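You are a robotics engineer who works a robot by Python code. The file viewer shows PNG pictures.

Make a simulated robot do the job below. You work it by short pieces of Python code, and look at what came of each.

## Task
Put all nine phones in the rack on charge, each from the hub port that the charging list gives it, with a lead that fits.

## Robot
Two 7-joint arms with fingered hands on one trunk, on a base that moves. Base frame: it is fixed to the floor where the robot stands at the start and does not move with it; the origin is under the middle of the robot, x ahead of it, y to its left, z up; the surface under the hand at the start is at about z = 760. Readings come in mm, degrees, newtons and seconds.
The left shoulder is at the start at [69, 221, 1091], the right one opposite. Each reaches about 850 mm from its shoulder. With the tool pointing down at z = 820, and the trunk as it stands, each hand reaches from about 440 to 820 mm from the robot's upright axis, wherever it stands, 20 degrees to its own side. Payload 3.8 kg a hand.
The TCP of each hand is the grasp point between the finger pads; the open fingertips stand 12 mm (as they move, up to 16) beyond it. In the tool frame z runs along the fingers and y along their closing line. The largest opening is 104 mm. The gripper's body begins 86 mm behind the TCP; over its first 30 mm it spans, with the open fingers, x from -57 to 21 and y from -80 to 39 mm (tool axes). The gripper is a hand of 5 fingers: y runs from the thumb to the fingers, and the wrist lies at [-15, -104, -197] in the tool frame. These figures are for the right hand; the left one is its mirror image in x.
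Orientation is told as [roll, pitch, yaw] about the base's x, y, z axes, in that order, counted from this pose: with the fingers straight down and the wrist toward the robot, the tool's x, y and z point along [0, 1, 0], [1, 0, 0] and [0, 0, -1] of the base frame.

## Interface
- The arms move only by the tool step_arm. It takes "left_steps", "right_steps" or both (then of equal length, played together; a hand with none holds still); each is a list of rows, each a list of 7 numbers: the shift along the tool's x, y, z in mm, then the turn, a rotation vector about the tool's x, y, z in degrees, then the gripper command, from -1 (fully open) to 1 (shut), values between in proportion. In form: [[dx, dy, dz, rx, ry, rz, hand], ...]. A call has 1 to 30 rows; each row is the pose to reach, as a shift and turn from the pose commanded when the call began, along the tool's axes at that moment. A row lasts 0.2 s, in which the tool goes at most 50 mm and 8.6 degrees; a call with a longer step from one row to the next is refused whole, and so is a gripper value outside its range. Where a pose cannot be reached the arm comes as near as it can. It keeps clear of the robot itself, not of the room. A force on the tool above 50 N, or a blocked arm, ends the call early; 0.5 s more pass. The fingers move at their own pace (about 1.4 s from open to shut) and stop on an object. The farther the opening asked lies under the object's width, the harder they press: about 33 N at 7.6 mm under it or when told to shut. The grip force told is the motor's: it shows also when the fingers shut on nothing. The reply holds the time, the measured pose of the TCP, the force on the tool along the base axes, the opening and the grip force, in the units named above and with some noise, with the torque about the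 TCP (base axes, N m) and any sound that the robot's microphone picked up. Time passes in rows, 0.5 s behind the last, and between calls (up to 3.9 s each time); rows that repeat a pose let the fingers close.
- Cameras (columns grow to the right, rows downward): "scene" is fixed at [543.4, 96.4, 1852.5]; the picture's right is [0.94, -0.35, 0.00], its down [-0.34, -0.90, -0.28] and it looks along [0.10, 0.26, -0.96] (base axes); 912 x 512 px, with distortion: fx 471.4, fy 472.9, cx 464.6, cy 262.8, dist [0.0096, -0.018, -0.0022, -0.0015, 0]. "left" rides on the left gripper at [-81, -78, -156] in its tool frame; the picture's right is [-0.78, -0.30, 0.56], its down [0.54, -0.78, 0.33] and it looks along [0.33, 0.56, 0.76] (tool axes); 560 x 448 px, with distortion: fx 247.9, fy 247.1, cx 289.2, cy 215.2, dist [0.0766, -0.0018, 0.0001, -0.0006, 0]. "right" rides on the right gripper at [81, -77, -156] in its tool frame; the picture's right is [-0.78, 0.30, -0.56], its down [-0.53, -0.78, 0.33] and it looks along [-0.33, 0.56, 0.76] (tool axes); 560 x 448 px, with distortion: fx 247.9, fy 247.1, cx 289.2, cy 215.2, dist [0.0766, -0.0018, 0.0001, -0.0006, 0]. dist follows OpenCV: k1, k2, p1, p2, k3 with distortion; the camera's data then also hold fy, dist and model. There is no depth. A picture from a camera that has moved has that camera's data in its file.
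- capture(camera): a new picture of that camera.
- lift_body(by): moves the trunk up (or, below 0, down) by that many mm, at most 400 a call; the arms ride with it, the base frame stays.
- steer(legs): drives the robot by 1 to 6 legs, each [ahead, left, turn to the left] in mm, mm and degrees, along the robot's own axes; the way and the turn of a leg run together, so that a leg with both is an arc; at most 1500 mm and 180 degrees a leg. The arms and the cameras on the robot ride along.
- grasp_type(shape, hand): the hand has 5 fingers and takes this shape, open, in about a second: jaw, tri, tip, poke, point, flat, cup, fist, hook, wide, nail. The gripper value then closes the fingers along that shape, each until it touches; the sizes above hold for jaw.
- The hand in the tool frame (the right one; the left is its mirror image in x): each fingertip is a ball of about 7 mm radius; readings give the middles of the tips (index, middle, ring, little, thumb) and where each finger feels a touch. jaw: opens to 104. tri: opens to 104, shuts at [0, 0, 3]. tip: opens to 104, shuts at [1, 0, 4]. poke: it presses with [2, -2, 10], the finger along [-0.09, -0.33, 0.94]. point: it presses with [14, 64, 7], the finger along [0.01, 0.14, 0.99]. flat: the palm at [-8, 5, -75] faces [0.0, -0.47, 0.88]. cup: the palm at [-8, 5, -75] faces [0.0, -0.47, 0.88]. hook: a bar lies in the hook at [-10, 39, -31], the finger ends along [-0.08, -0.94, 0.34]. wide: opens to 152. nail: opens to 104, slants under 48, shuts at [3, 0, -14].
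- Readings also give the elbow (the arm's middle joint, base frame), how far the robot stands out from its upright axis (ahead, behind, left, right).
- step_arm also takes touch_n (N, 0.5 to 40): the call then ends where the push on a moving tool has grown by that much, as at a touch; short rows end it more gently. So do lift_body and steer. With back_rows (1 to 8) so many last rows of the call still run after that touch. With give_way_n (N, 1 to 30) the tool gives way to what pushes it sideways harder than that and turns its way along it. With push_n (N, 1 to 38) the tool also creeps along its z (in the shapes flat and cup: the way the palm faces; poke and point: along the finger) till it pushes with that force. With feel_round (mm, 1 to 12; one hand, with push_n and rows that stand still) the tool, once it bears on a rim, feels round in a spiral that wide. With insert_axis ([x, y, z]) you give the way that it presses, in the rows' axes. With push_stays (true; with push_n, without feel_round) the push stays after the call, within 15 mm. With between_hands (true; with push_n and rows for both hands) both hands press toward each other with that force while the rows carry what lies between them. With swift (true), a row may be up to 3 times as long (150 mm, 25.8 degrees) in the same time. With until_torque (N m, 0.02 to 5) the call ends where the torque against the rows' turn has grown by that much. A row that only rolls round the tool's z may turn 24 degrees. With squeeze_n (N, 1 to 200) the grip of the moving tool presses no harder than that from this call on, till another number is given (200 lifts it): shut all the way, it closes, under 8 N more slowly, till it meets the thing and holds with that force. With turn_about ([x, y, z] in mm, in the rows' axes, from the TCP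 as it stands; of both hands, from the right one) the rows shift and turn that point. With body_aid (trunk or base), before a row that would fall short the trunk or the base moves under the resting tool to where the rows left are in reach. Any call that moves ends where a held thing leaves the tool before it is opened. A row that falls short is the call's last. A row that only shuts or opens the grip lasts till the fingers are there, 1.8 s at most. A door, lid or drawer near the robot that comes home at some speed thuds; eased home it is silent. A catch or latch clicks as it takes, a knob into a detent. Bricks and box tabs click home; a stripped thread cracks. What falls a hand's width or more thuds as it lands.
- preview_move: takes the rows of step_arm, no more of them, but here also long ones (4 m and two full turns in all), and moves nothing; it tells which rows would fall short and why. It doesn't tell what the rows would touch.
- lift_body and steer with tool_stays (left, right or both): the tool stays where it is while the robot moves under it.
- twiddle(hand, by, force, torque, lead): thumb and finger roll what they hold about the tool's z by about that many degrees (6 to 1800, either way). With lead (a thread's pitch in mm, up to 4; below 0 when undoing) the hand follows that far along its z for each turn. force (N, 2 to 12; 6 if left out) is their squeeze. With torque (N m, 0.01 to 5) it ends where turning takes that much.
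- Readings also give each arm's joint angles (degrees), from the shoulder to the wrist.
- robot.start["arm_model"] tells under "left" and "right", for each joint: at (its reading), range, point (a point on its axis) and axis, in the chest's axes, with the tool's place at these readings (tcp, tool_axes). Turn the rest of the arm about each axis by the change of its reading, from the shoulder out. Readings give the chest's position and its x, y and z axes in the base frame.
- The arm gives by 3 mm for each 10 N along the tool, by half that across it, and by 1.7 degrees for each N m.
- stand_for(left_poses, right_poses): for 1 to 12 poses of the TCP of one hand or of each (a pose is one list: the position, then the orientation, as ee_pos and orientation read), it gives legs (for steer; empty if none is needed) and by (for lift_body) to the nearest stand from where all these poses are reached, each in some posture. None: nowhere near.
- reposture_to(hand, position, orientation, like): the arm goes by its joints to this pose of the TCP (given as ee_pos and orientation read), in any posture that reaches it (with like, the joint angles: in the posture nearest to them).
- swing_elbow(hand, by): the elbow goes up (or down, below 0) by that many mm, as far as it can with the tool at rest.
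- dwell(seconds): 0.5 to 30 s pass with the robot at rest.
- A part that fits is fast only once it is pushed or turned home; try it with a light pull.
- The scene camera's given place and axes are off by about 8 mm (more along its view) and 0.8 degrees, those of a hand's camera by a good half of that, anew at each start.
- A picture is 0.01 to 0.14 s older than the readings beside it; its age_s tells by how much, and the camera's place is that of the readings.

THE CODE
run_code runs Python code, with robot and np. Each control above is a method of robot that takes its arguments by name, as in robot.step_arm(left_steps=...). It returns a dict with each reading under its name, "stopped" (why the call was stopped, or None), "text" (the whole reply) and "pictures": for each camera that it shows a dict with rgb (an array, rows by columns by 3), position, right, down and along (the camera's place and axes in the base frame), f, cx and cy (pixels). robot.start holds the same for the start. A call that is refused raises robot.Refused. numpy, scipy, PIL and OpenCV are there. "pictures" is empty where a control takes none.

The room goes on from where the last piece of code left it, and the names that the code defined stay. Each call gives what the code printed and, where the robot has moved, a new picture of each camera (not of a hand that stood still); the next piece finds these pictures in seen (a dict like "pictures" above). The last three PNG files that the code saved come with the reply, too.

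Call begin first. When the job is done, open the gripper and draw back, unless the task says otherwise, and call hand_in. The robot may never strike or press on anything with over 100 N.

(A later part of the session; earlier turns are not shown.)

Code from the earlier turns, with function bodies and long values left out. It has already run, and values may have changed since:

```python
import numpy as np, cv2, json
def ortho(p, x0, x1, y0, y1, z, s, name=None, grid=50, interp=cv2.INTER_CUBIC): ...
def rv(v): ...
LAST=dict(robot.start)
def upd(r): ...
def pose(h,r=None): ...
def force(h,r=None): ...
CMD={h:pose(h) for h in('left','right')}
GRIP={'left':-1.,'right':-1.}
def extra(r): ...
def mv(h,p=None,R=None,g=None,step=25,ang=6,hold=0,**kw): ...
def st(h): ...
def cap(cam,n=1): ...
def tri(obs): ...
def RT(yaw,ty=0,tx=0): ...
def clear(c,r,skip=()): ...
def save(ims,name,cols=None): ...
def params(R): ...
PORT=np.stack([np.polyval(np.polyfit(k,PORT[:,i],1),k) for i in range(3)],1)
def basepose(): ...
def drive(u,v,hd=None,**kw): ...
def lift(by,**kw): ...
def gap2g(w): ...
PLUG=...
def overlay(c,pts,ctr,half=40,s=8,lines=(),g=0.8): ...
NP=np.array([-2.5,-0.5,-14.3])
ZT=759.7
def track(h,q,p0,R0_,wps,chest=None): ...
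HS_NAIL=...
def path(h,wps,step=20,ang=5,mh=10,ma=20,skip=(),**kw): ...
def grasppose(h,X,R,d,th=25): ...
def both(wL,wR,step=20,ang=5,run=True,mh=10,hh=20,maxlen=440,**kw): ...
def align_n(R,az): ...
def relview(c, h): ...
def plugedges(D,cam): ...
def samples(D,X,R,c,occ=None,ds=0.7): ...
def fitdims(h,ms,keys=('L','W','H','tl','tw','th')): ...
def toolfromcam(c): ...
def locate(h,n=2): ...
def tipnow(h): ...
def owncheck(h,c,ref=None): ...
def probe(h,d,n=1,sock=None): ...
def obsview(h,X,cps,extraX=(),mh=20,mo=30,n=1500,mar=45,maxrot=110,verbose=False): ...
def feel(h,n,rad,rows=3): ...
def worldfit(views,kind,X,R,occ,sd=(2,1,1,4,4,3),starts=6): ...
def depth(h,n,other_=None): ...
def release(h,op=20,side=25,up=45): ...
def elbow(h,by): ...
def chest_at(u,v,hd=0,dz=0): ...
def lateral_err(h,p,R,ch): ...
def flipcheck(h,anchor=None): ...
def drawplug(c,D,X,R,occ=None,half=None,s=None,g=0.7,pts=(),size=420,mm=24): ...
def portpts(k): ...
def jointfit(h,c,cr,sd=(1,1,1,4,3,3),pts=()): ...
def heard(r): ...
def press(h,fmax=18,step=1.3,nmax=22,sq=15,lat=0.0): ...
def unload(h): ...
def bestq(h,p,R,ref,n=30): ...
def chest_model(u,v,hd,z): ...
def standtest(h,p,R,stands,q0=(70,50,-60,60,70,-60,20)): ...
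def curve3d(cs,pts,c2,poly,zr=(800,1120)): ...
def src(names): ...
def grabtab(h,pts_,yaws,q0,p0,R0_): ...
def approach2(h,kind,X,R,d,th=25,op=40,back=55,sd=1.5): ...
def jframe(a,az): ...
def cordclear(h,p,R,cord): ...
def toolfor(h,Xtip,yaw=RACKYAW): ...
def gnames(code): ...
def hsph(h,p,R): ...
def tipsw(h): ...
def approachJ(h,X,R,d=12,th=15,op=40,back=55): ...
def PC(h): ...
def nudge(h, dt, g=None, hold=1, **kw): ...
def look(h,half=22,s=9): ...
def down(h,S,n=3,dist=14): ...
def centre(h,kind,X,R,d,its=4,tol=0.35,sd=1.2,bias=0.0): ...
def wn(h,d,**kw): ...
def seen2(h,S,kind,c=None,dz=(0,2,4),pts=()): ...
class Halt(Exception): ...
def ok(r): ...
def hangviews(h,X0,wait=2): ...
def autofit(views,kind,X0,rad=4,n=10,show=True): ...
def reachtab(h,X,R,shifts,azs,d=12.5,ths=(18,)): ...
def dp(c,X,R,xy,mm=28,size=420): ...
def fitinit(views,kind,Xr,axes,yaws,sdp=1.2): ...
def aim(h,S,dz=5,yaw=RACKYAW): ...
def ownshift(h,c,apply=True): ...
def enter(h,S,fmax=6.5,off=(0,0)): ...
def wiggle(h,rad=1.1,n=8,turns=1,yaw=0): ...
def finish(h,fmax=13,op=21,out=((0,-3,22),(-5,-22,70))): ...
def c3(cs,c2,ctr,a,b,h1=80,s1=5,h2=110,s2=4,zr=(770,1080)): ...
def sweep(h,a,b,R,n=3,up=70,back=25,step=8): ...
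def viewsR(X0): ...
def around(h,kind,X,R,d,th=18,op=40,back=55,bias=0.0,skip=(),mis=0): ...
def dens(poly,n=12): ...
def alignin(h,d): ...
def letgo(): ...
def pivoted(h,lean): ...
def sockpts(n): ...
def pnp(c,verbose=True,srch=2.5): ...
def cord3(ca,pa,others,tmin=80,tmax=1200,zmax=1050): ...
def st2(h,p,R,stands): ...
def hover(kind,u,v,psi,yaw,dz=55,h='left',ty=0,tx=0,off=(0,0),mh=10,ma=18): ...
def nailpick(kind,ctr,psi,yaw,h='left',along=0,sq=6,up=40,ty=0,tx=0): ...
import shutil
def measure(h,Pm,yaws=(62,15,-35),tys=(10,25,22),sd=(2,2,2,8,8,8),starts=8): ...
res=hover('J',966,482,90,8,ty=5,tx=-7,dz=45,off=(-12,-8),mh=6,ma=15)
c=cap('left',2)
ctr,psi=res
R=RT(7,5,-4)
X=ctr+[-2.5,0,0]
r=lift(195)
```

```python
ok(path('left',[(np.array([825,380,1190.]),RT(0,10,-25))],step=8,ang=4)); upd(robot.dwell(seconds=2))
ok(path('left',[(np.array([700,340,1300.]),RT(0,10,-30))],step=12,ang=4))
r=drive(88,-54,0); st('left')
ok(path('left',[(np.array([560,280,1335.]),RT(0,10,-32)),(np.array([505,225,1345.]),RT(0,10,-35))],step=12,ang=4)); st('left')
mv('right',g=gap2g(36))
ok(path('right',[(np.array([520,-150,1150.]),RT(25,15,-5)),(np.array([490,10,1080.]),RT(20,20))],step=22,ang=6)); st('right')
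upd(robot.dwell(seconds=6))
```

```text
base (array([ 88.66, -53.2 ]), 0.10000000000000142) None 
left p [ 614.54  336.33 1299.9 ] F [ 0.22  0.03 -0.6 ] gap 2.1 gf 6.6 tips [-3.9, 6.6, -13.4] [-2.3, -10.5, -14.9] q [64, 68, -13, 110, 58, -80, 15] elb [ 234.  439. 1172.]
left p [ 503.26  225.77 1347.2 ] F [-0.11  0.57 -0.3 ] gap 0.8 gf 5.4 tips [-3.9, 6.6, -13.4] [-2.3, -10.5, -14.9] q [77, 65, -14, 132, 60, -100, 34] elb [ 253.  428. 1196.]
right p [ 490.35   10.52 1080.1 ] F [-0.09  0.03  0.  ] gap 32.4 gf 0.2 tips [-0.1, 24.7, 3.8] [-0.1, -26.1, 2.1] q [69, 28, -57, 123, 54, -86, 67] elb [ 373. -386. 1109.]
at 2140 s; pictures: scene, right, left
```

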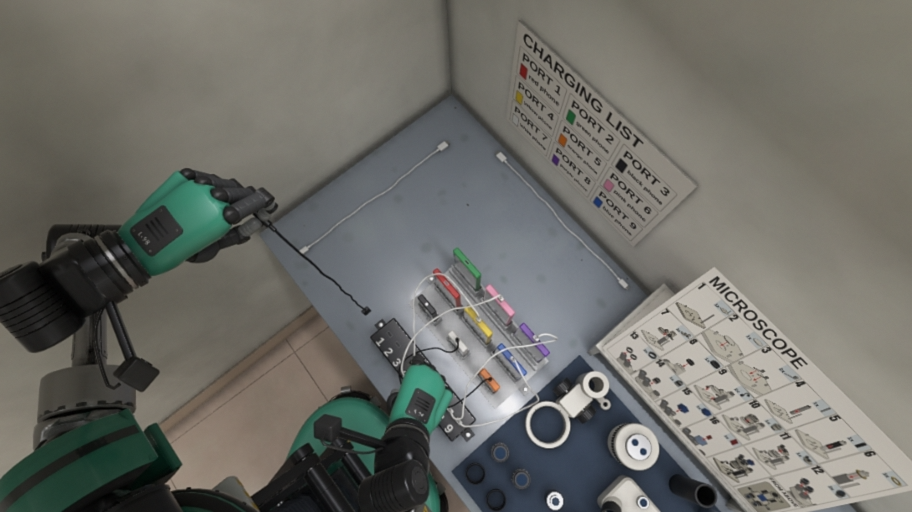

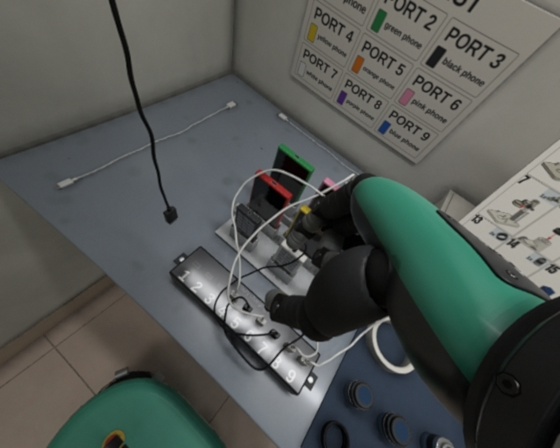

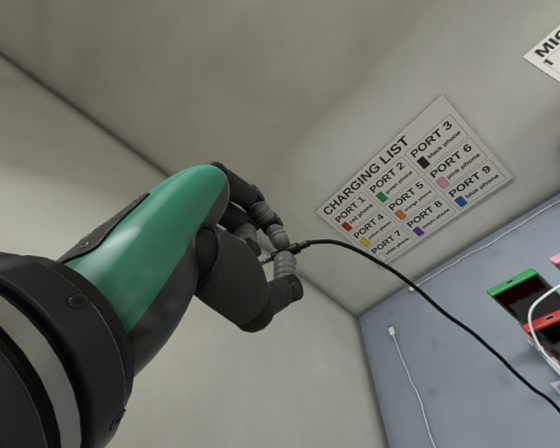

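```python
X0,e=tri([(cap('right'),(170,214)),(cap('scene'),(366,311))]); print(X0,e)
vs=hangviews('right',X0,wait=1)
XA,RA=autofit(list(vs),'B',X0); st('right'); st('left')
```

```text
[502.15 178.57 934.56] [0.3, 0.2]
[(513, 'yaw -88.5'), (513, 'yaw -88.4'), (513, 'yaw -88.8')] 1.36
front [502.1 179.4 918.3] axis [ 0.    0.01 -1.  ] yaw -88.5
right p [503.19 108.1  979.8 ] F [0.54 0.02 0.2 ] gap 32.4 gf 0.0 tips [-0.1, 24.7, 3.8] [-0.1, -26.1, 2.1] q [58, 14, -67, 110, 34, -77, 79] elb [ 360. -317. 1047.]
left p [ 502.17  226.58 1345.2 ] F [0.04 0.41 0.1 ] gap 1.9 gf 5.9 tips [-3.9, 6.6, -13.4] [-2.2, -11.7, -14.8] q [77, 65, -14, 132, 60, -99, 34] elb [ 253.  427. 1196.]
at 2145 s; pictures: scene, right, a.png
```

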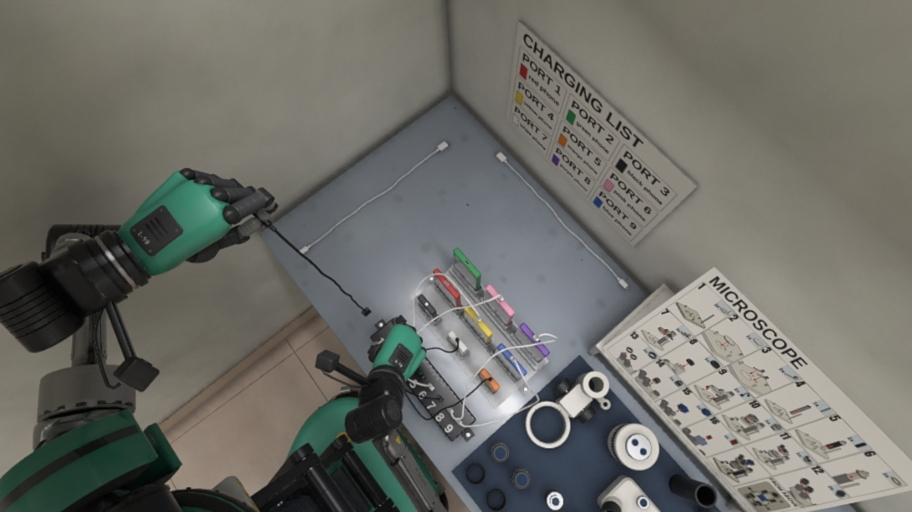

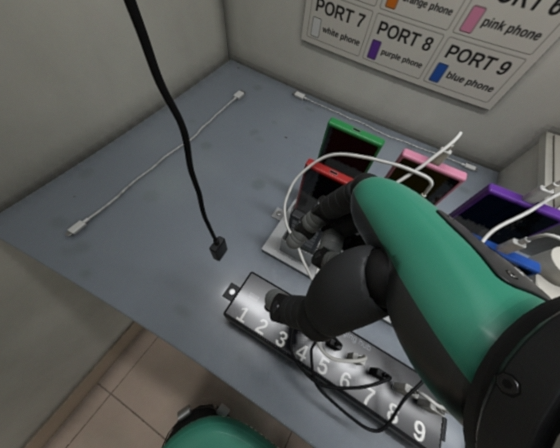

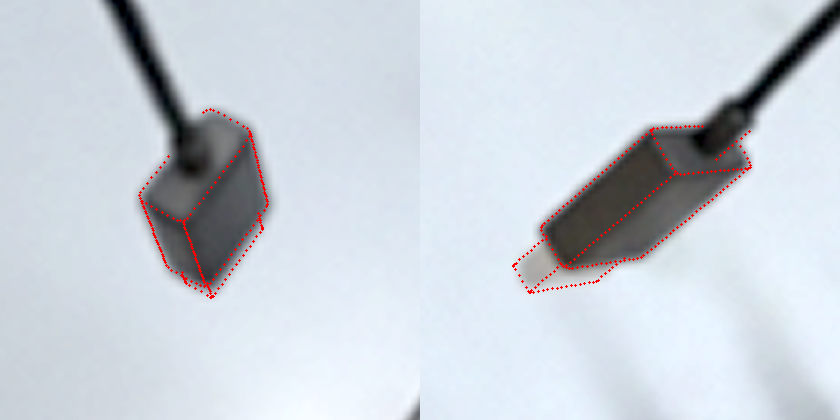

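```python
RA=align_n(RA,90); good=None
for mis in (-4,-10,-16):
    Rh=rv(RA[:,0]*-mis)@RA; pg,Rg=grasppose('right',XA,Rh,15.5,19); pre=pg-Rh[:,1]*45+[0,0,8]
    q,m,ba,em,_=track('right',LAST['right_joint angles'],*CMD['right'],[(pre+[-5,-20,25],RT(45,18)),(pre,Rg),(pg,Rg)])
    print(mis,pre.round(),pg.round(),params(Rg).round(),np.round(q),round(m),ba,round(em,1),clear(*hsph('right',pre,Rg)),clear(*hsph('right',pg,Rg)))
    if good is None and em<1 and m>7: good=(mis,pre,Rg)
mis,pre,Rg=good; ok(path('right',[(pre+[-5,-20,25],RT(45,18)),(pre,Rg)],step=15)); v3=cap('right',2)
XA,RA=fitinit(list(vs)+[v3],'B',XA-RA[:,0]*PLUG['B']['L'],[RA[:,0]],[85,95]); RA=align_n(RA,90); print(mis); st('right'); shutil.copy('a.png','b.png')
ims=around('right','B',XA,RA,15.5,th=19,back=45,mis=mis)
```

```text
-4 [548. 178. 945.] [503. 180. 937.] [88. 19. -1.] [ 64. -13. -57.  55.  76. -77. -28.] 5 (129.3, 'ppink', 11) 0.1 (67.0, 'row2', 17) (85.2, 'row1', 17)
-10 [548. 173. 945.] [503. 179. 937.] [82. 19. -1.] [ 68.  -7. -67.  61.  84. -69. -19.] 11 (133.8, 'ppink', 11) 0.2 (64.3, 'row2', 18) (84.5, 'row1', 17)
-16 [547. 168. 945.] [503. 179. 937.] [76. 19. -1.] [ 67.  -4. -68.  67.  81. -65. -10.] 16 (138.1, 'pyellow', 11) 0.1 (62.7, 'row2', 18) (84.4, 'row1', 17)
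[(760, 'front [502.3 179.5 918.1] axis [-0.    0.01 -1.  ] yaw -88.1'), (760, 'front [502.3 179.5 918.1] axis [-0.    0.01 -1.  ] yaw -88.3')]
-10
right p [547.34 173.55 944.  ] F [ 0.81 -0.4  -0.2 ] gap 32.4 gf 0.0 tips [-0.1, 24.7, 3.8] [-0.1, -26.1, 2.1] q [78, -11, -76, 45, 100, -66, -29] elb [ 393. -192. 1131.]
grasp [503.51 179.57 936.71] [82.07 19.32 -0.43]
in [-0.04 -1.09 -0.37  2.04  0.03 -0.41] 1.47
off [ 0.38  1.47 -0.09] score 1.49
off [-0.1   0.05  0.65] score 1.48
right p [505.42 180.17 935.8 ] F [ 0.46 -0.48 -0.7 ] gap 26.6 gf 0.1 tips [0.7, 21.2, 3.2] [0.5, -22.1, 2.6] q [80, -5, -86, 60, 106, -58, -20] elb [ 402. -219. 1137.]
at 2154 s; pictures: scene, right, b.png, a.png
```

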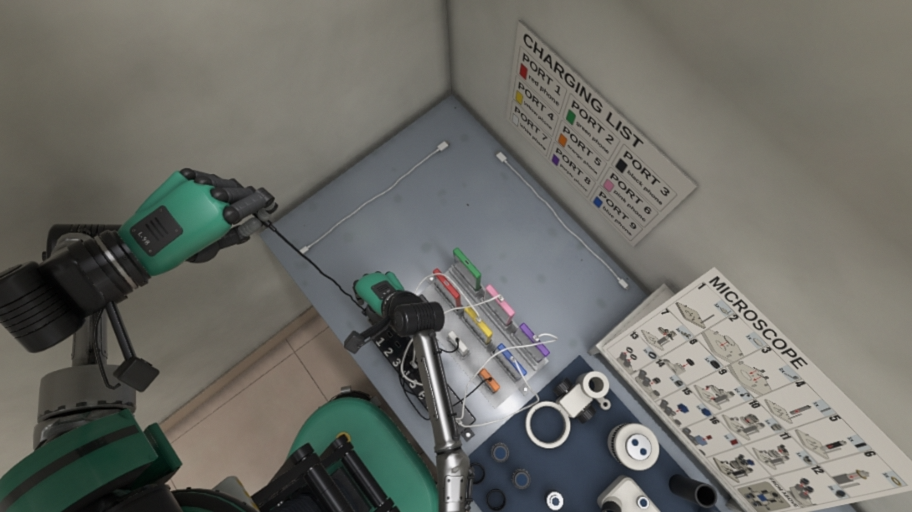

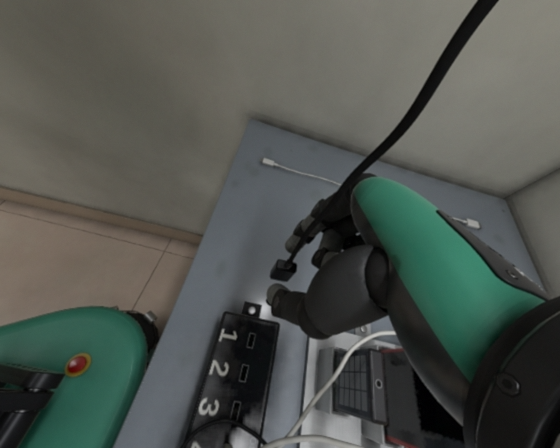

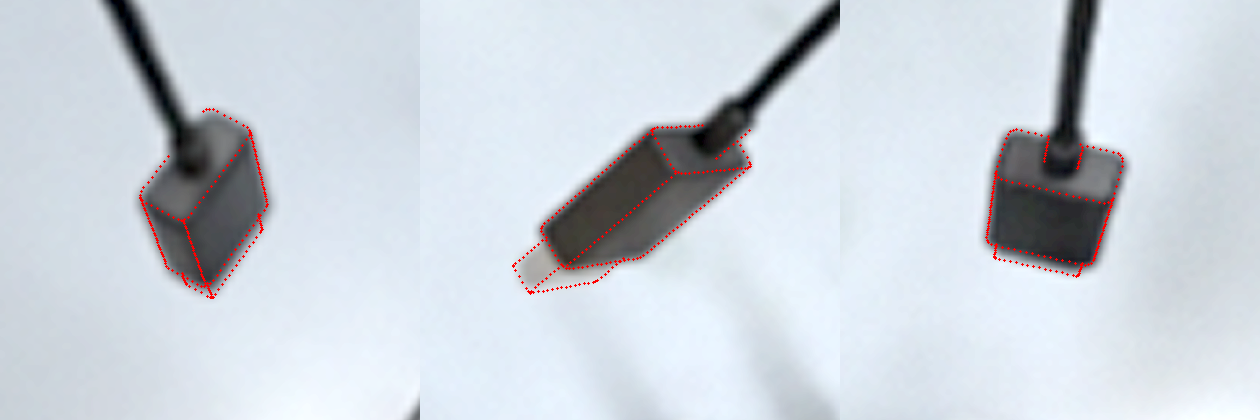

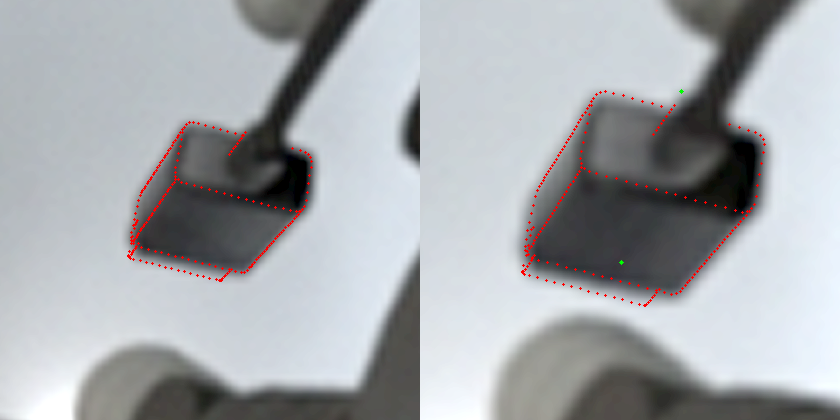

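```python
r=nudge('right',[0,0,0],g=1,hold=6,squeeze_n=7); save([look('right')],'a.png'); st('right'); alignin('right',15.5)
wL=[(np.array([525,265,1300.]),RT(0,0,-30)),(np.array([580,330,1210.]),RT(5,-18,-22)),(np.array([630,350,1070.]),RT(20,-42,-10))]
wR=[(np.array([495,130,1000.]),RT(62,15)),(np.array([515,70,1055.]),RT(50,5)),(np.array([550,70,1170.]),RT(45,-25))]
if LAST['right_finger_gap']>1.5:
    ok(both(wL,wR,step=16,maxlen=418)); st('left'); st('right')
    elbow('right',-60)
    wL2=[(np.array([605,305,980.]),RT(33,-58)),(np.array([550,240,940.]),RT(40,-68))]
    wR2=[(np.array([560,135,1250.]),RT(62,-50)),(np.array([552,192,1305.]),RT(70,-62))]
    ok(both(wL2,wR2,step=14,maxlen=385)); st('left'); st('right')
```

```text
3.8 6.8 [1.6, 5.0, 4.5] [-0.6, -12.6, 2.2] [[0.8, 0.5, 4.2], None, None, None, [1.7, -6.7, 3.2]] shift [ 0.    0.26 -1.41]
right p [505.36 180.3  935.8 ] F [ 0.65 -0.55 -0.1 ] gap 3.8 gf 6.8 tips [1.6, 5.0, 4.5] [-0.6, -12.6, 2.2] q [80, -5, -86, 60, 106, -58, -20] elb [ 402. -219. 1137.]
left p [ 628.44  349.62 1068.  ] F [0.76 0.05 0.3 ] gap 1.9 gf 5.8 tips [-3.9, 6.6, -13.4] [-2.2, -11.7, -14.8] q [16, 40, 23, 106, 58, -72, 35] elb [ 193.  366. 1001.]
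right p [ 548.98   68.98 1170.7 ] F [ 0.03  0.09 -0.7 ] gap 3.7 gf 6.9 tips [1.6, 5.0, 4.5] [-0.6, -12.6, 2.2] q [126, 7, -95, 95, 78, -74, 40] elb [ 375. -281. 1358.]
 None
right p [ 548.57   69.02 1171.  ] F [0.2  0.25 0.5 ] gap 3.7 gf 6.3 tips [1.6, 5.0, 4.5] [-0.6, -12.6, 2.2] q [114, 7, -83, 95, 68, -85, 36] elb [ 401. -280. 1305.]
left p [549.75 239.61 940.7 ] F [-0.61 -0.21 -0.2 ] gap 1.9 gf 6.5 tips [-3.9, 6.6, -13.4] [-2.2, -11.7, -14.8] q [-19, 13, 23, 125, 55, -40, 42] elb [ 32. 247. 936.]
right p [ 552.25  192.61 1305.  ] F [ 1.02  0.17 -0.9 ] gap 3.7 gf 7.1 tips [1.6, 5.0, 4.5] [-0.6, -12.6, 2.2] q [131, -14, -86, 75, 59, -74, 7] elb [ 345. -178. 1375.]
at 2167 s; pictures: scene, right, left, a.png
```

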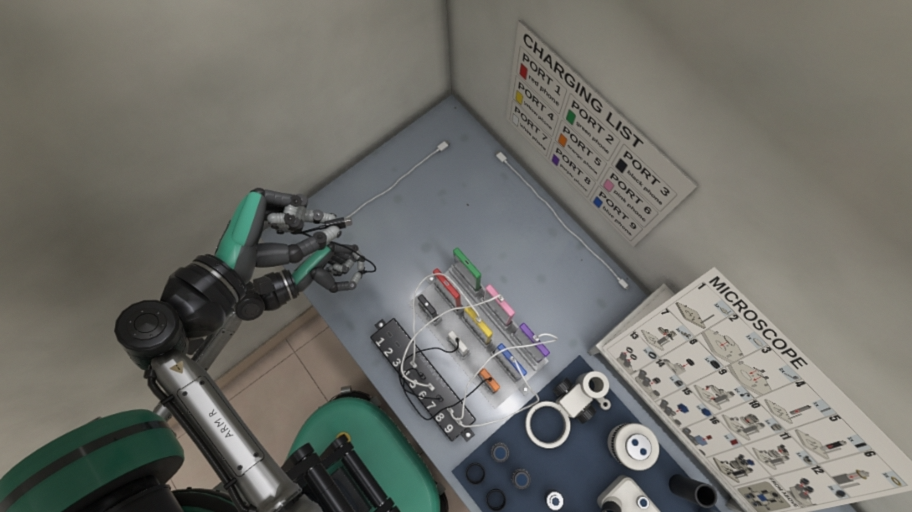

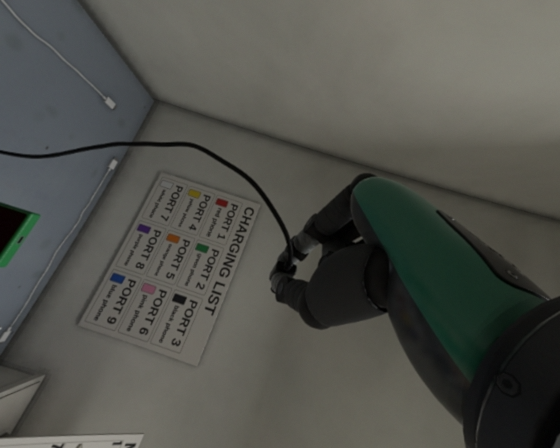

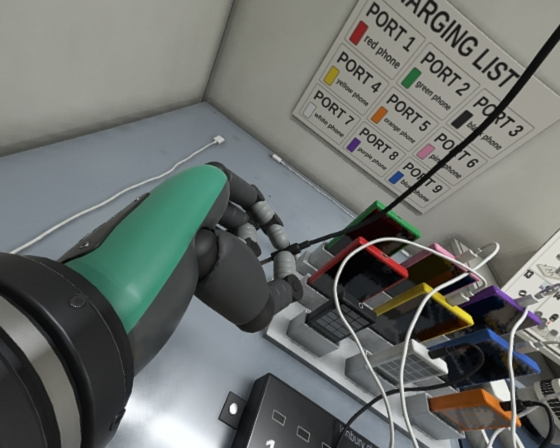

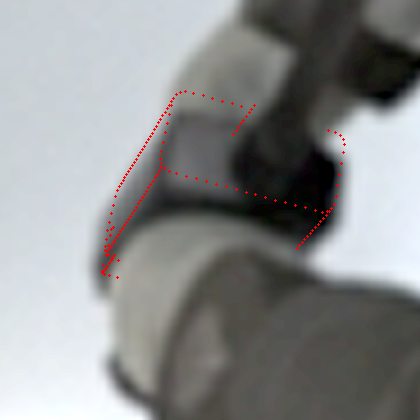

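```python
mv('left',g=gap2g(36),hold=4); p,R=CMD['left']
ok(path('left',[(p-R[:,2]*50,R),(p-R[:,2]*60+[10,50,20],RT(20,-40)),(np.array([525,360,1000.]),RT(-20,-5))],step=12,ang=5)); st('left'); st('right')
upd(robot.grasp_type(shape='tip',hand='left')); GRIP['left']=-1; mv('left',g=gap2g(36),hold=3)
upd(robot.dwell(seconds=10))
```

```text
left p [524.28 359.51 998.6 ] F [-0.3  -0.85  1.1 ] gap 35.9 gf 0.1 tips [-2.3, 25.9, -14.9] [-1.4, -25.5, -14.8] q [-10, 68, 28, 110, 84, -72, -10] elb [ 121.  441. 1104.]
right p [ 551.8   192.24 1305.7 ] F [0.07 0.19 0.4 ] gap 3.7 gf 6.8 tips [1.6, 5.0, 4.5] [-0.6, -12.6, 2.2] q [131, -14, -86, 75, 59, -74, 6] elb [ 344. -178. 1372.]
at 2188 s; pictures: scene, left
```

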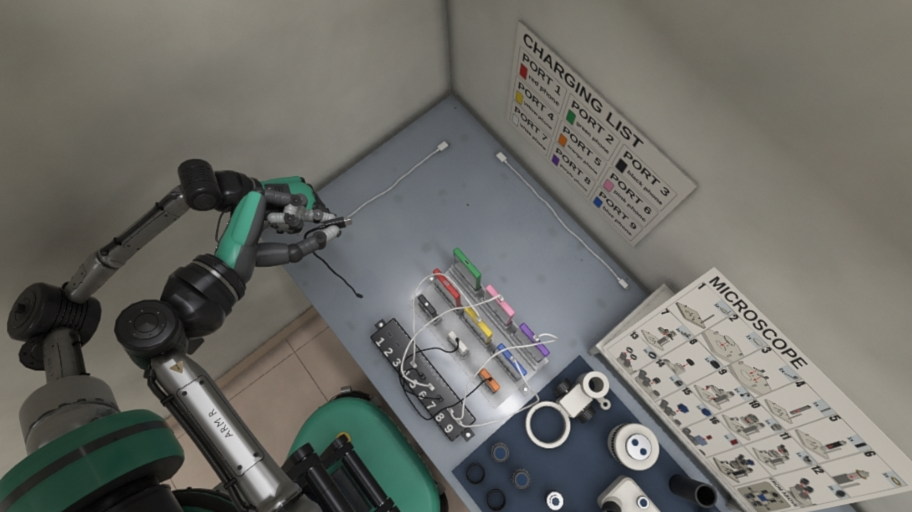

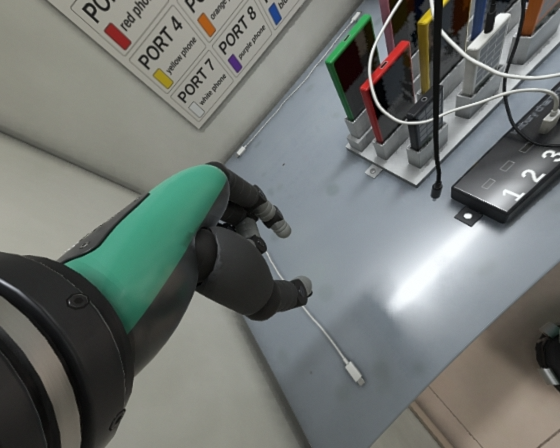

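```python
X0,e=tri([(cap('left'),(437,190)),(cap('scene'),(359,295))]); print(X0,e)
vs=hangviews('left',X0,wait=2)
XJ,RJ=autofit(list(vs),'J',X0); st('left')
```

```text
[509.13 222.4  904.66] [1.0, 0.4]
[(360, '] yaw 0.4'), (360, ' yaw -0.3'), (343, ' yaw -0.1')] 1.27
front [510.  220.4 891.3] axis [ 0.04  0.08 -1.  ] yaw 0.4
left p [509.48 292.37 949.8 ] F [-0.67 -0.08 -0.2 ] gap 37.0 gf 0.1 tips [-0.8, 25.7, 4.5] [-0.3, -26.7, 2.6] q [-8, 58, 21, 109, 88, -71, 3] elb [ 113.  421. 1057.]
at 2194 s; pictures: scene, left, a.png
```

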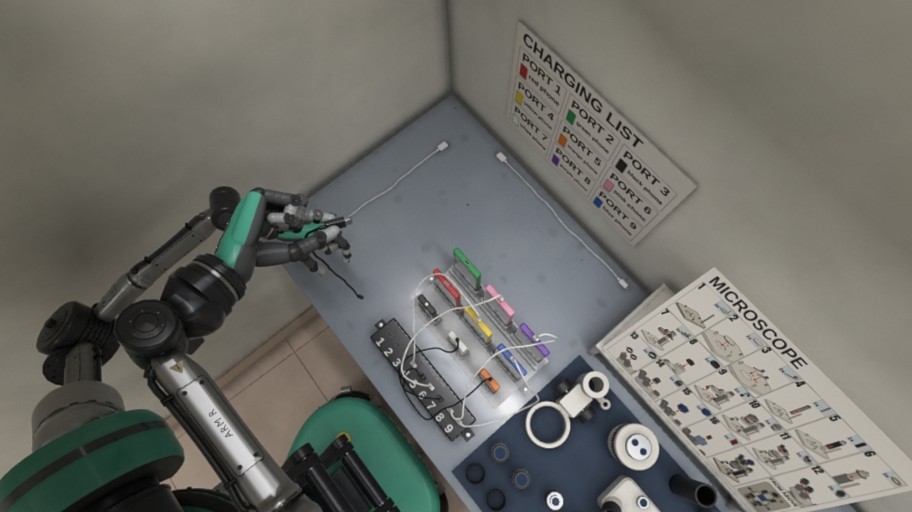

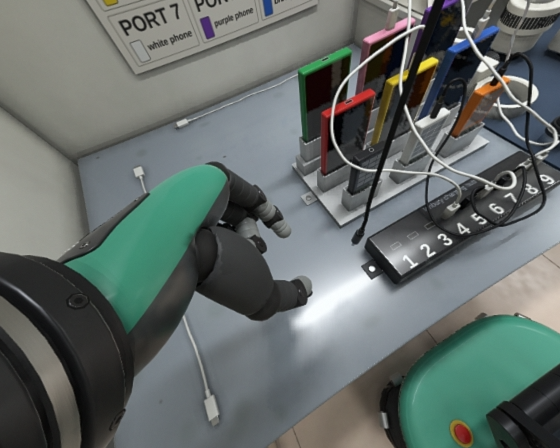

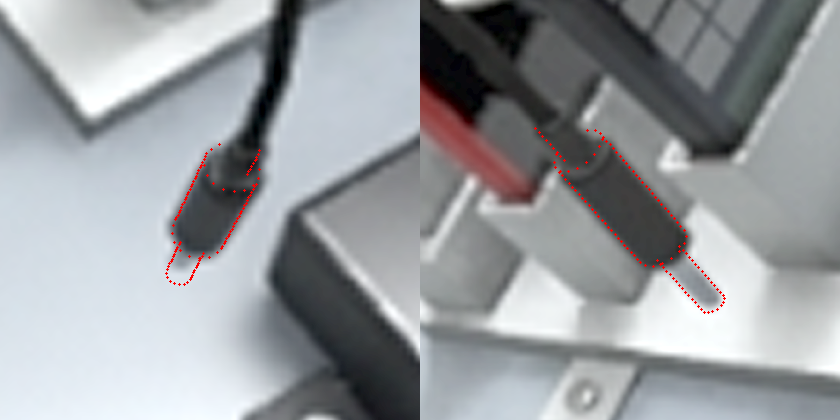

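```python
RJ2=jframe(RJ[:,0],-20)
ims=around('left','J',XJ,RJ2,12.5,th=21,bias=0.4)
```

```text
grasp [510.14 220.12 906.96] [-20.22 -15.87  -0.62]
in [-0.05  0.16  1.33  0.    0.    0.  ] 1.17
off [ 0.5  -0.48 -2.18] score 1.2
off [-0.   -0.44  0.02] score 1.14
off [-0.01 -0.34  0.06] score 1.17
left p [512.74 219.61 908.2 ] F [ 0.06 -0.13 -1.1 ] gap 27.4 gf 0.1 tips [-0.8, 18.7, 4.1] [0.3, -21.0, 2.9] q [-6, 58, 6, 119, 73, -61, 5] elb [ 125.  417. 1051.]
at 2202 s; pictures: scene, left, a.png
```

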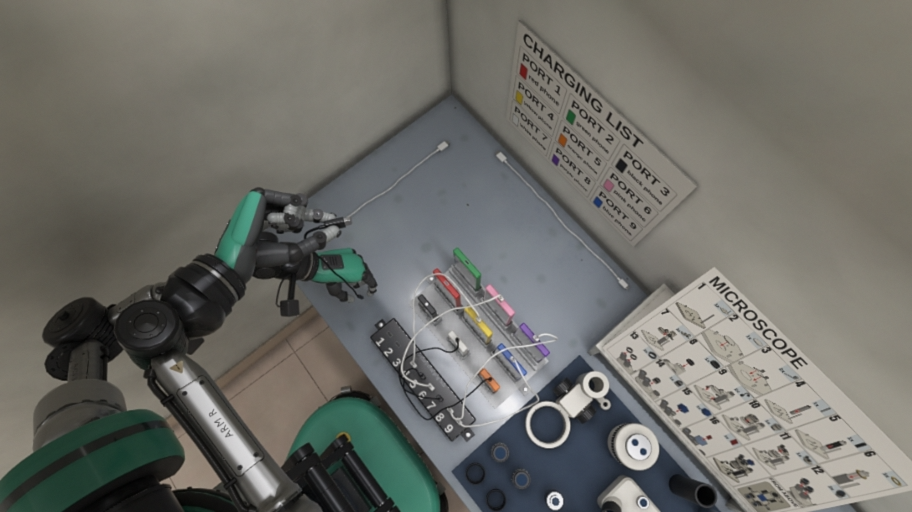

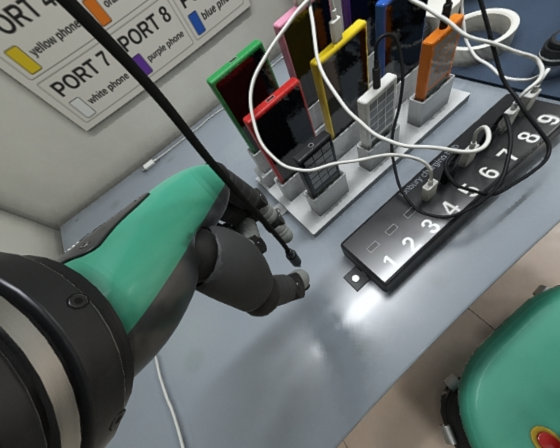

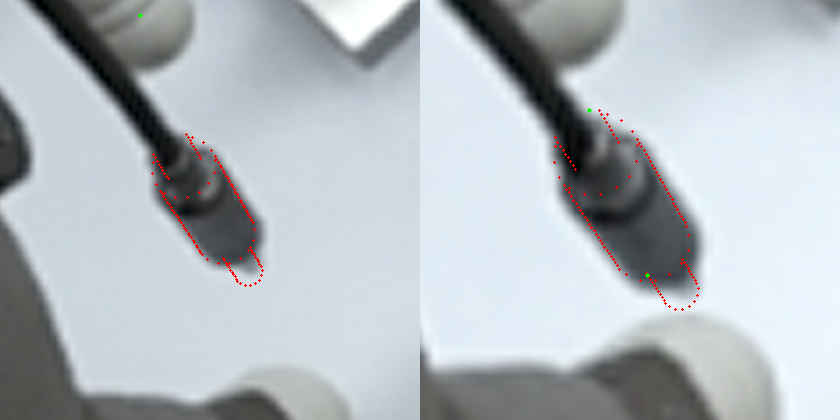

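```python
r=nudge('left',[0,0,0],g=1,hold=6,squeeze_n=7); save([look('left')],'b.png'); st('left')
Pm=np.array([660,0,1190.])
wL=[(np.array([555,240,990.]),RT(-20,-12,-5)),(np.array([660,190,1100.]),RT(-20,0,-30)),(Pm+[61,110,-25],RT(-20,0,-60))]
wR=[(np.array([580,100,1285.]),RT(58,-35)),(np.array([630,20,1245.]),RT(50,0)),(Pm,RT(55,12))]
if LAST['left_finger_gap']>3:
    r=both(wL,wR,step=16,maxlen=410); st('left'); st('right')
    if r is not None and not r['stopped']: measure('right',Pm); st('left')
```

```text
5.5 7.1 [-1.6, 9.7, 3.6] [0.8, -8.4, 2.9] [[-0.6, 5.9, 4.0], None, None, None, [-1.1, -3.4, 3.5]] shift [ 0.   -1.22  0.78]
left p [512.65 219.65 908.3 ] F [0.27 0.75 0.6 ] gap 5.5 gf 7.1 tips [-1.6, 9.7, 3.6] [0.8, -8.4, 2.9] q [-6, 58, 6, 119, 73, -61, 5] elb [ 125.  417. 1051.]
left p [ 720.64  110.54 1165.5 ] F [ 0.8   0.46 -0.7 ] gap 5.5 gf 7.1 tips [-1.6, 9.7, 3.6] [-0.8, -8.6, 3.1] q [32, 32, -14, 112, 28, -30, 13] elb [261. 314. 998.]
right p [ 660.87   -0.61 1191.  ] F [ 0.14 -0.79  0.5 ] gap 4.6 gf 7.1 tips [1.2, 5.7, 4.1] [-0.2, -13.4, 2.5] q [104, 13, -73, 57, 103, -76, -5] elb [ 406. -313. 1262.]
fits [(-1931, [-8.0, -5.1, 26.0]), (-1916, [-7.8, -5.1, 25.9]), (-1915, [-7.1, -5.2, 26.1])] delta [ 0.33  0.1  -0.03 -7.83  3.2  -0.62] offs [-0.04  0.09  0.23 -0.01  0.03  0.1  -0.37 -0.14 -0.19]
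tip [-7.98 -5.08 26.  ] axis [-0.35 -0.05  0.93] n [0.11 0.99 0.1 ] pinch [-15.82  -0.29   0.56]
left p [ 719.83  110.94 1165.1 ] F [ 0.63 -0.01 -0.4 ] gap 5.2 gf 7.1 tips [-1.9, 8.9, 4.5] [0.2, -8.3, 2.9] q [32, 32, -14, 112, 28, -30, 13] elb [262. 314. 999.]
at 2216 s; pictures: scene, right, left, b.png, a.png
```

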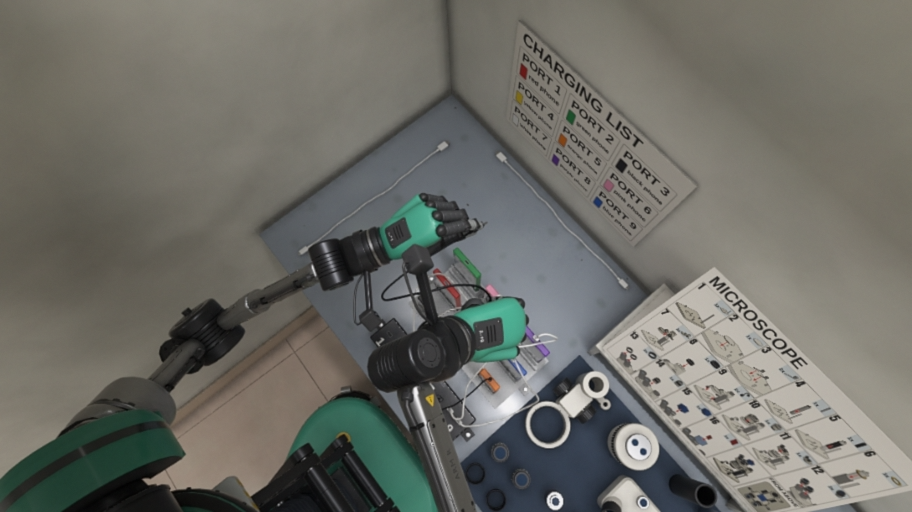

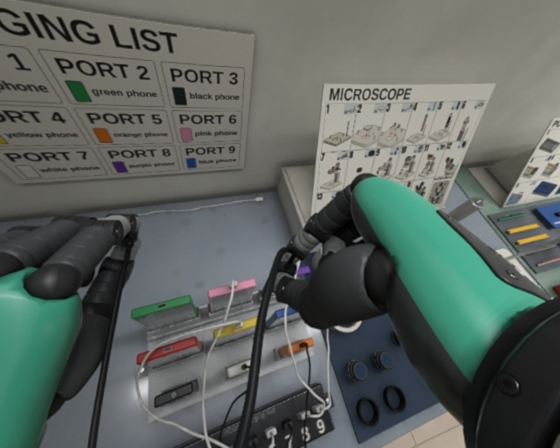

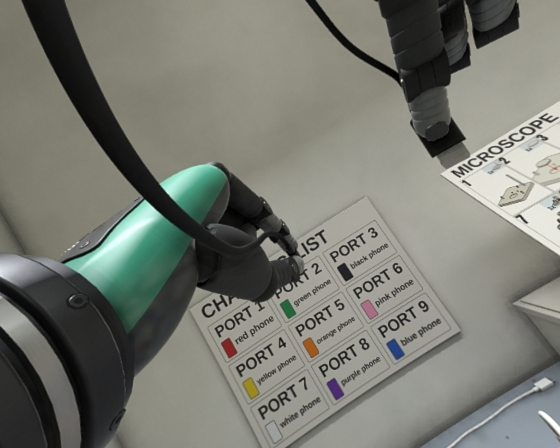

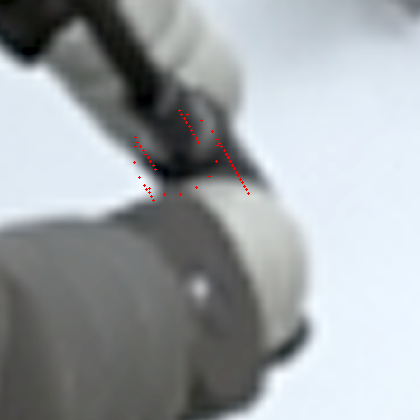

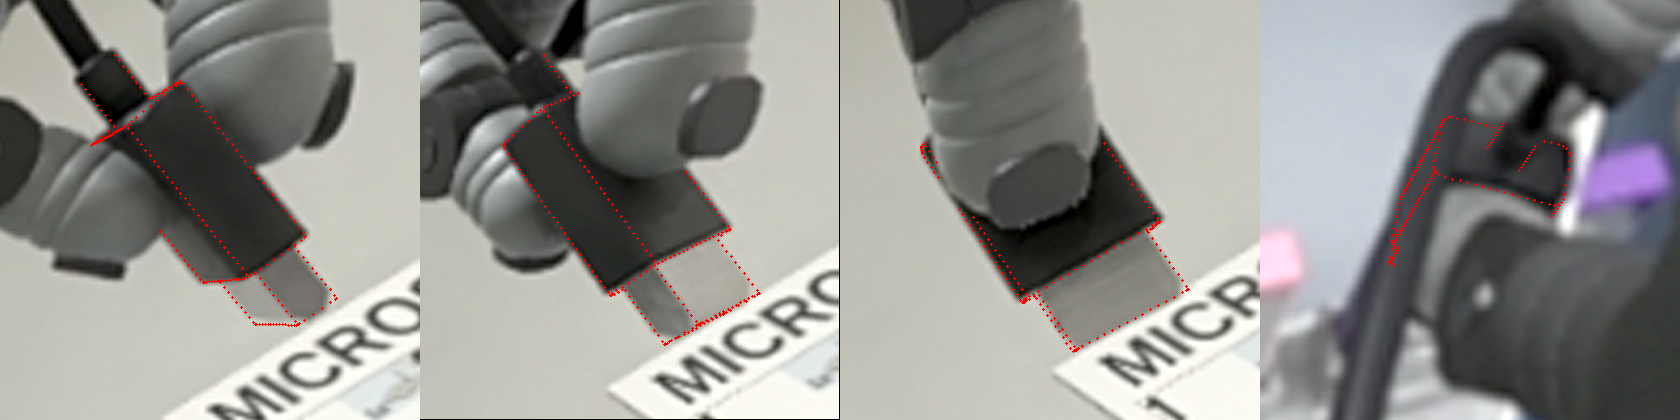

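```python
S=PORT[2]
for off in ([0,70,110],[0,62,8],[0,0,6],[0,0,-8]):
    p,R=toolfor('right',S+off); print(off,p.round(1),params(R).round(1),clear(*hsph('right',p,R)))
p,R=toolfor('right',S+[0,75,130])
wR=[(np.array([600,40,1140.]),RT(-15,20)),(np.array([515,130,1040.]),R),(p,R)]
wL=[(np.array([700,190,1170.]),RT(-17,-10,-40)),(np.array([620,270,1130.]),RT(-12,-25,-15)),(np.array([570,290,1100.]),RT(-10,-30))]
ok(both(wL,wR,step=16,maxlen=380)); st('left'); st('right')
r=path('right',[toolfor('right',S+o) for o in ([0,72,40],[0,62,7])],step=9,mh=6,touch_n=5); print(r and r['stopped']); st('right')
c=locate('right',3); print(tipnow('right')-S); cl=cap('left',2)
save([overlay(c,[S],S+[0,20,0],60,4.5,g=0.55),overlay(cl,[S],S+[0,20,0],60,4.5,g=0.55)],'a.png')
```

```text
[0, 70, 110] [509.1 151.  933.3] [-6.3 20.8 -3.4] (78.3, 'row1', 0)
[0, 62, 8] [509.1 143.  831.3] [-6.3 20.8 -3.4] (23.0, 'hub', 5)
[0, 0, 6] [509.1  81.  829.3] [-6.3 20.8 -3.4] (17.2, 'p4', 0)
[0, 0, -8] [509.1  81.  815.3] [-6.3 20.8 -3.4] (4.8, 'p4', 11)
left p [ 570.84  289.62 1100.5 ] F [-0.56  0.2   0.1 ] gap 5.2 gf 6.9 tips [-1.9, 8.9, 4.5] [0.2, -8.3, 2.9] q [30, 60, 6, 99, 90, -85, 14] elb [ 209.  421. 1086.]
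right p [507.52 155.2  953.6 ] F [ 0.15 -0.16  0.  ] gap 4.7 gf 6.8 tips [1.2, 5.7, 4.1] [-0.4, -12.0, 2.6] q [94, -2, -102, 98, 42, -77, 125] elb [ 412. -233. 1195.]
None
right p [508.6  143.66 831.  ] F [0.48 0.46 0.2 ] gap 4.7 gf 7.1 tips [1.2, 5.7, 4.1] [-0.4, -12.0, 2.6] q [71, 0, -103, 90, 20, -74, 121] elb [ 388. -242. 1083.]
pnp ['black', 1, 4] [ 0.17  0.21 -0.68 -0.02  0.04  0.  ] rms 0.04
[-1.38 63.57  6.52]
at 2227 s; pictures: scene, right, left, a.png
```

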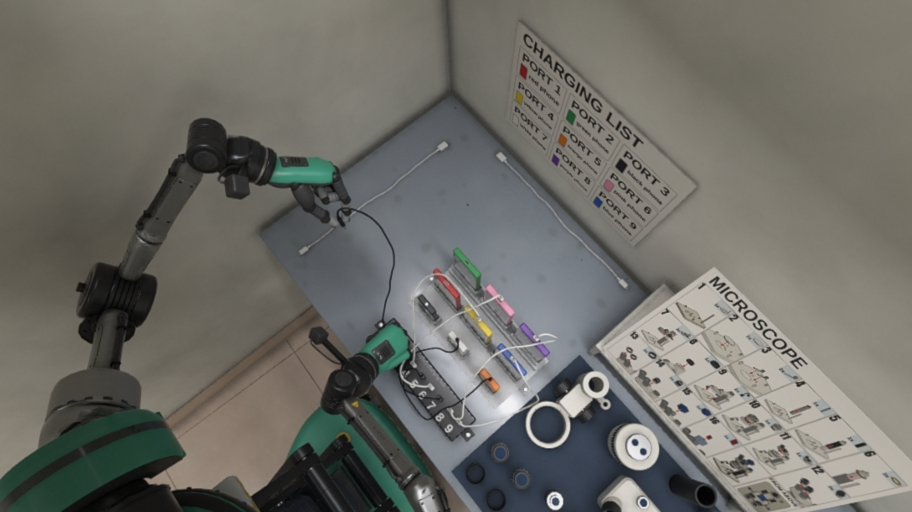

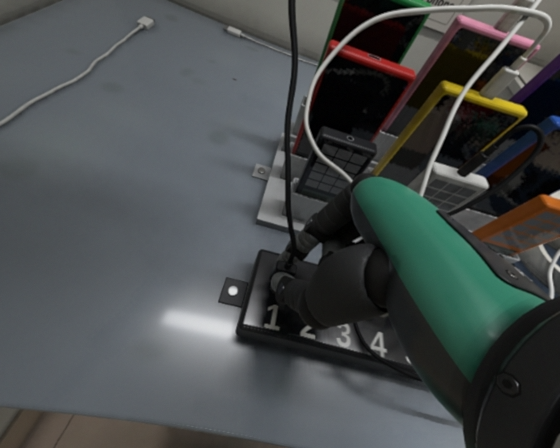

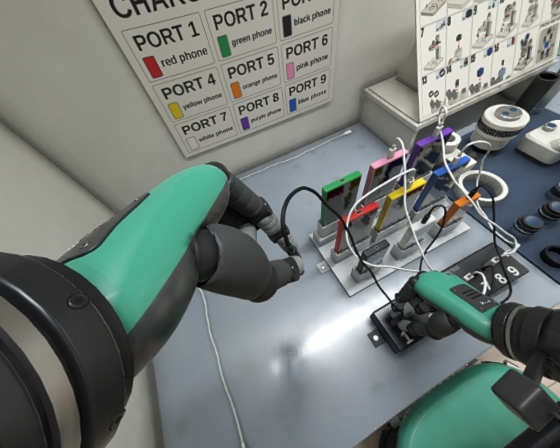

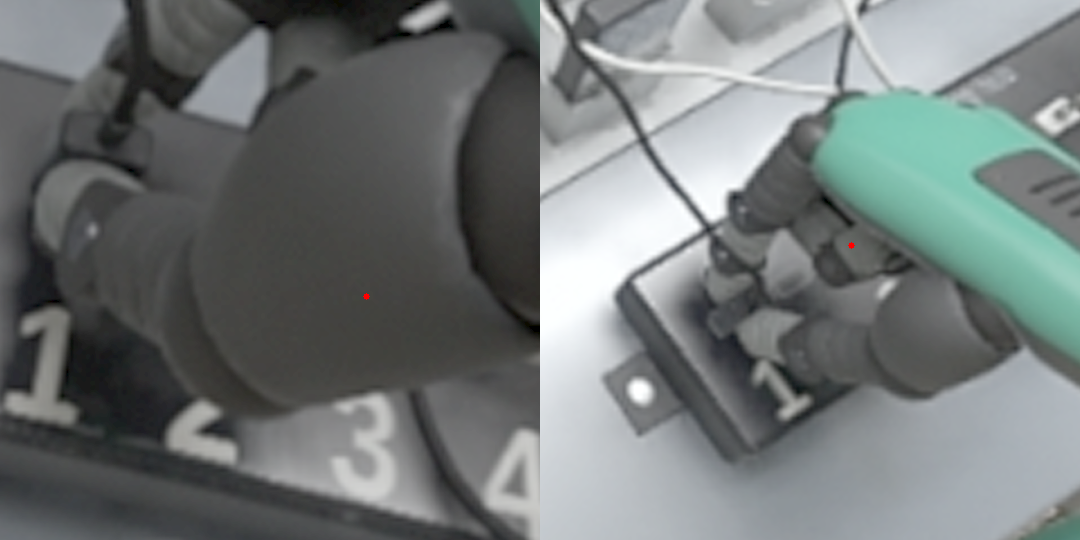

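```python
r=path('right',[toolfor('right',S+o) for o in ([0,25,3.2],[0,-4,3.0])],step=6,mh=4,touch_n=4); print(r and r['stopped']); st('right')
if r is not None and not r['stopped']:
    c=aim('right',S,dz=3.5); ims=ownshift('right',c); cl=cap('left',3)
    save(ims+[overlay(c,[S,tipnow('right')],S,40,5,g=0.5),overlay(cl,[S],S,25,8,g=0.5)],'a.png')
```

```text
None
right p [509.12  75.71 826.9 ] F [-0.36  1.08  0.4 ] gap 4.7 gf 7.2 tips [1.2, 5.7, 4.1] [-0.4, -12.0, 2.6] q [72, 13, -104, 102, 18, -73, 122] elb [ 388. -309. 1088.]
pnp [3, 6] [ 0.44  0.01 -0.46 -0.03  0.03  0.04] rms 0.04
tip-sock [ 0.35 -0.65  2.87]
own view: ref [-0.   -0.25  0.49  1.44  0.    3.8 ] now [ 0.    0.1  -0.63 -1.77  0.    1.08]
at 2230 s; pictures: scene, right, a.png
```

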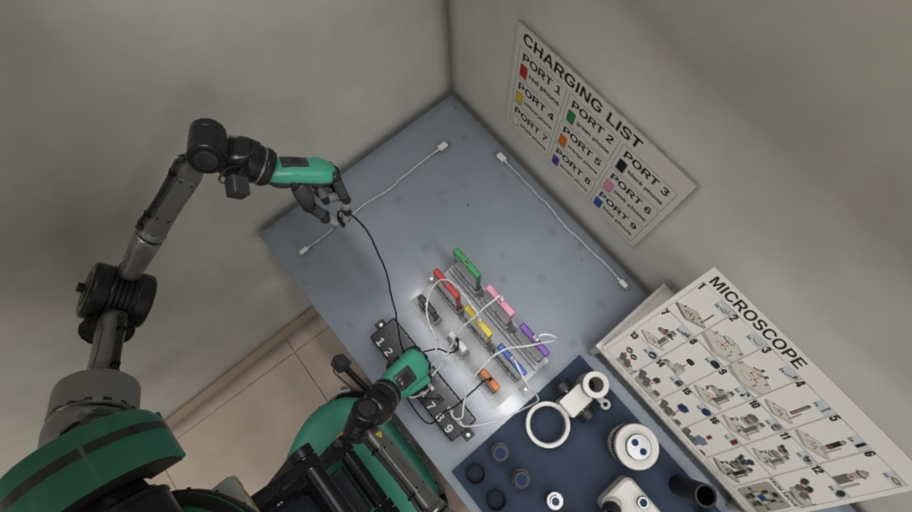

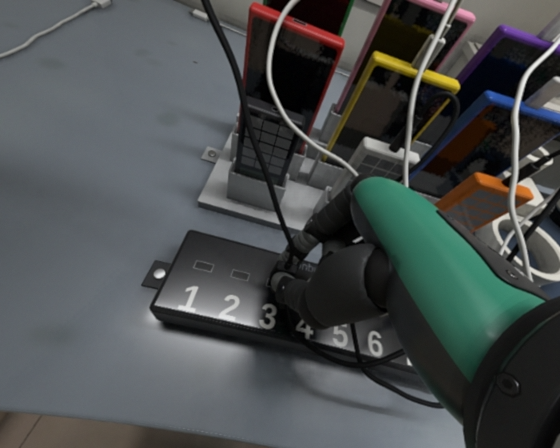

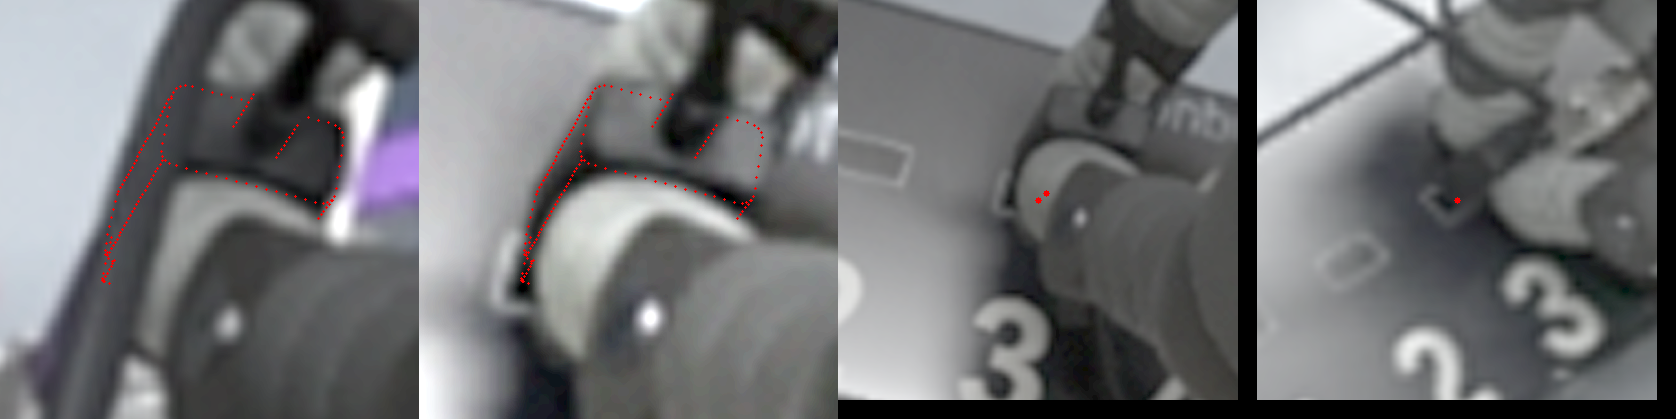

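```python
e,c=enter('right',S); save([overlay(c,[S,tipnow('right')],S,40,5,g=0.5)],'a.png')
```

```text
pnp [3, 6] [ 0.46 -0.01 -0.42 -0.03  0.03  0.04] rms 0.04
at [ 0.32 -0.66  2.97]
pnp [1, 3, 6] [ 0.28  0.42 -0.62 -0.03  0.05  0.07] rms 0.03
[(825.1, 2.0), (825.0, 1.9), (823.4, 1.1), (822.2, 2.3), (821.8, 2.8), (821.8, 4.1), (821.8, 5.7), (821.4, 7.1)] F [-1.34 -0.48  7.1 ] tip-sock [-0.09  1.   -3.55]
at 2236 s; pictures: scene, right, a.png
```

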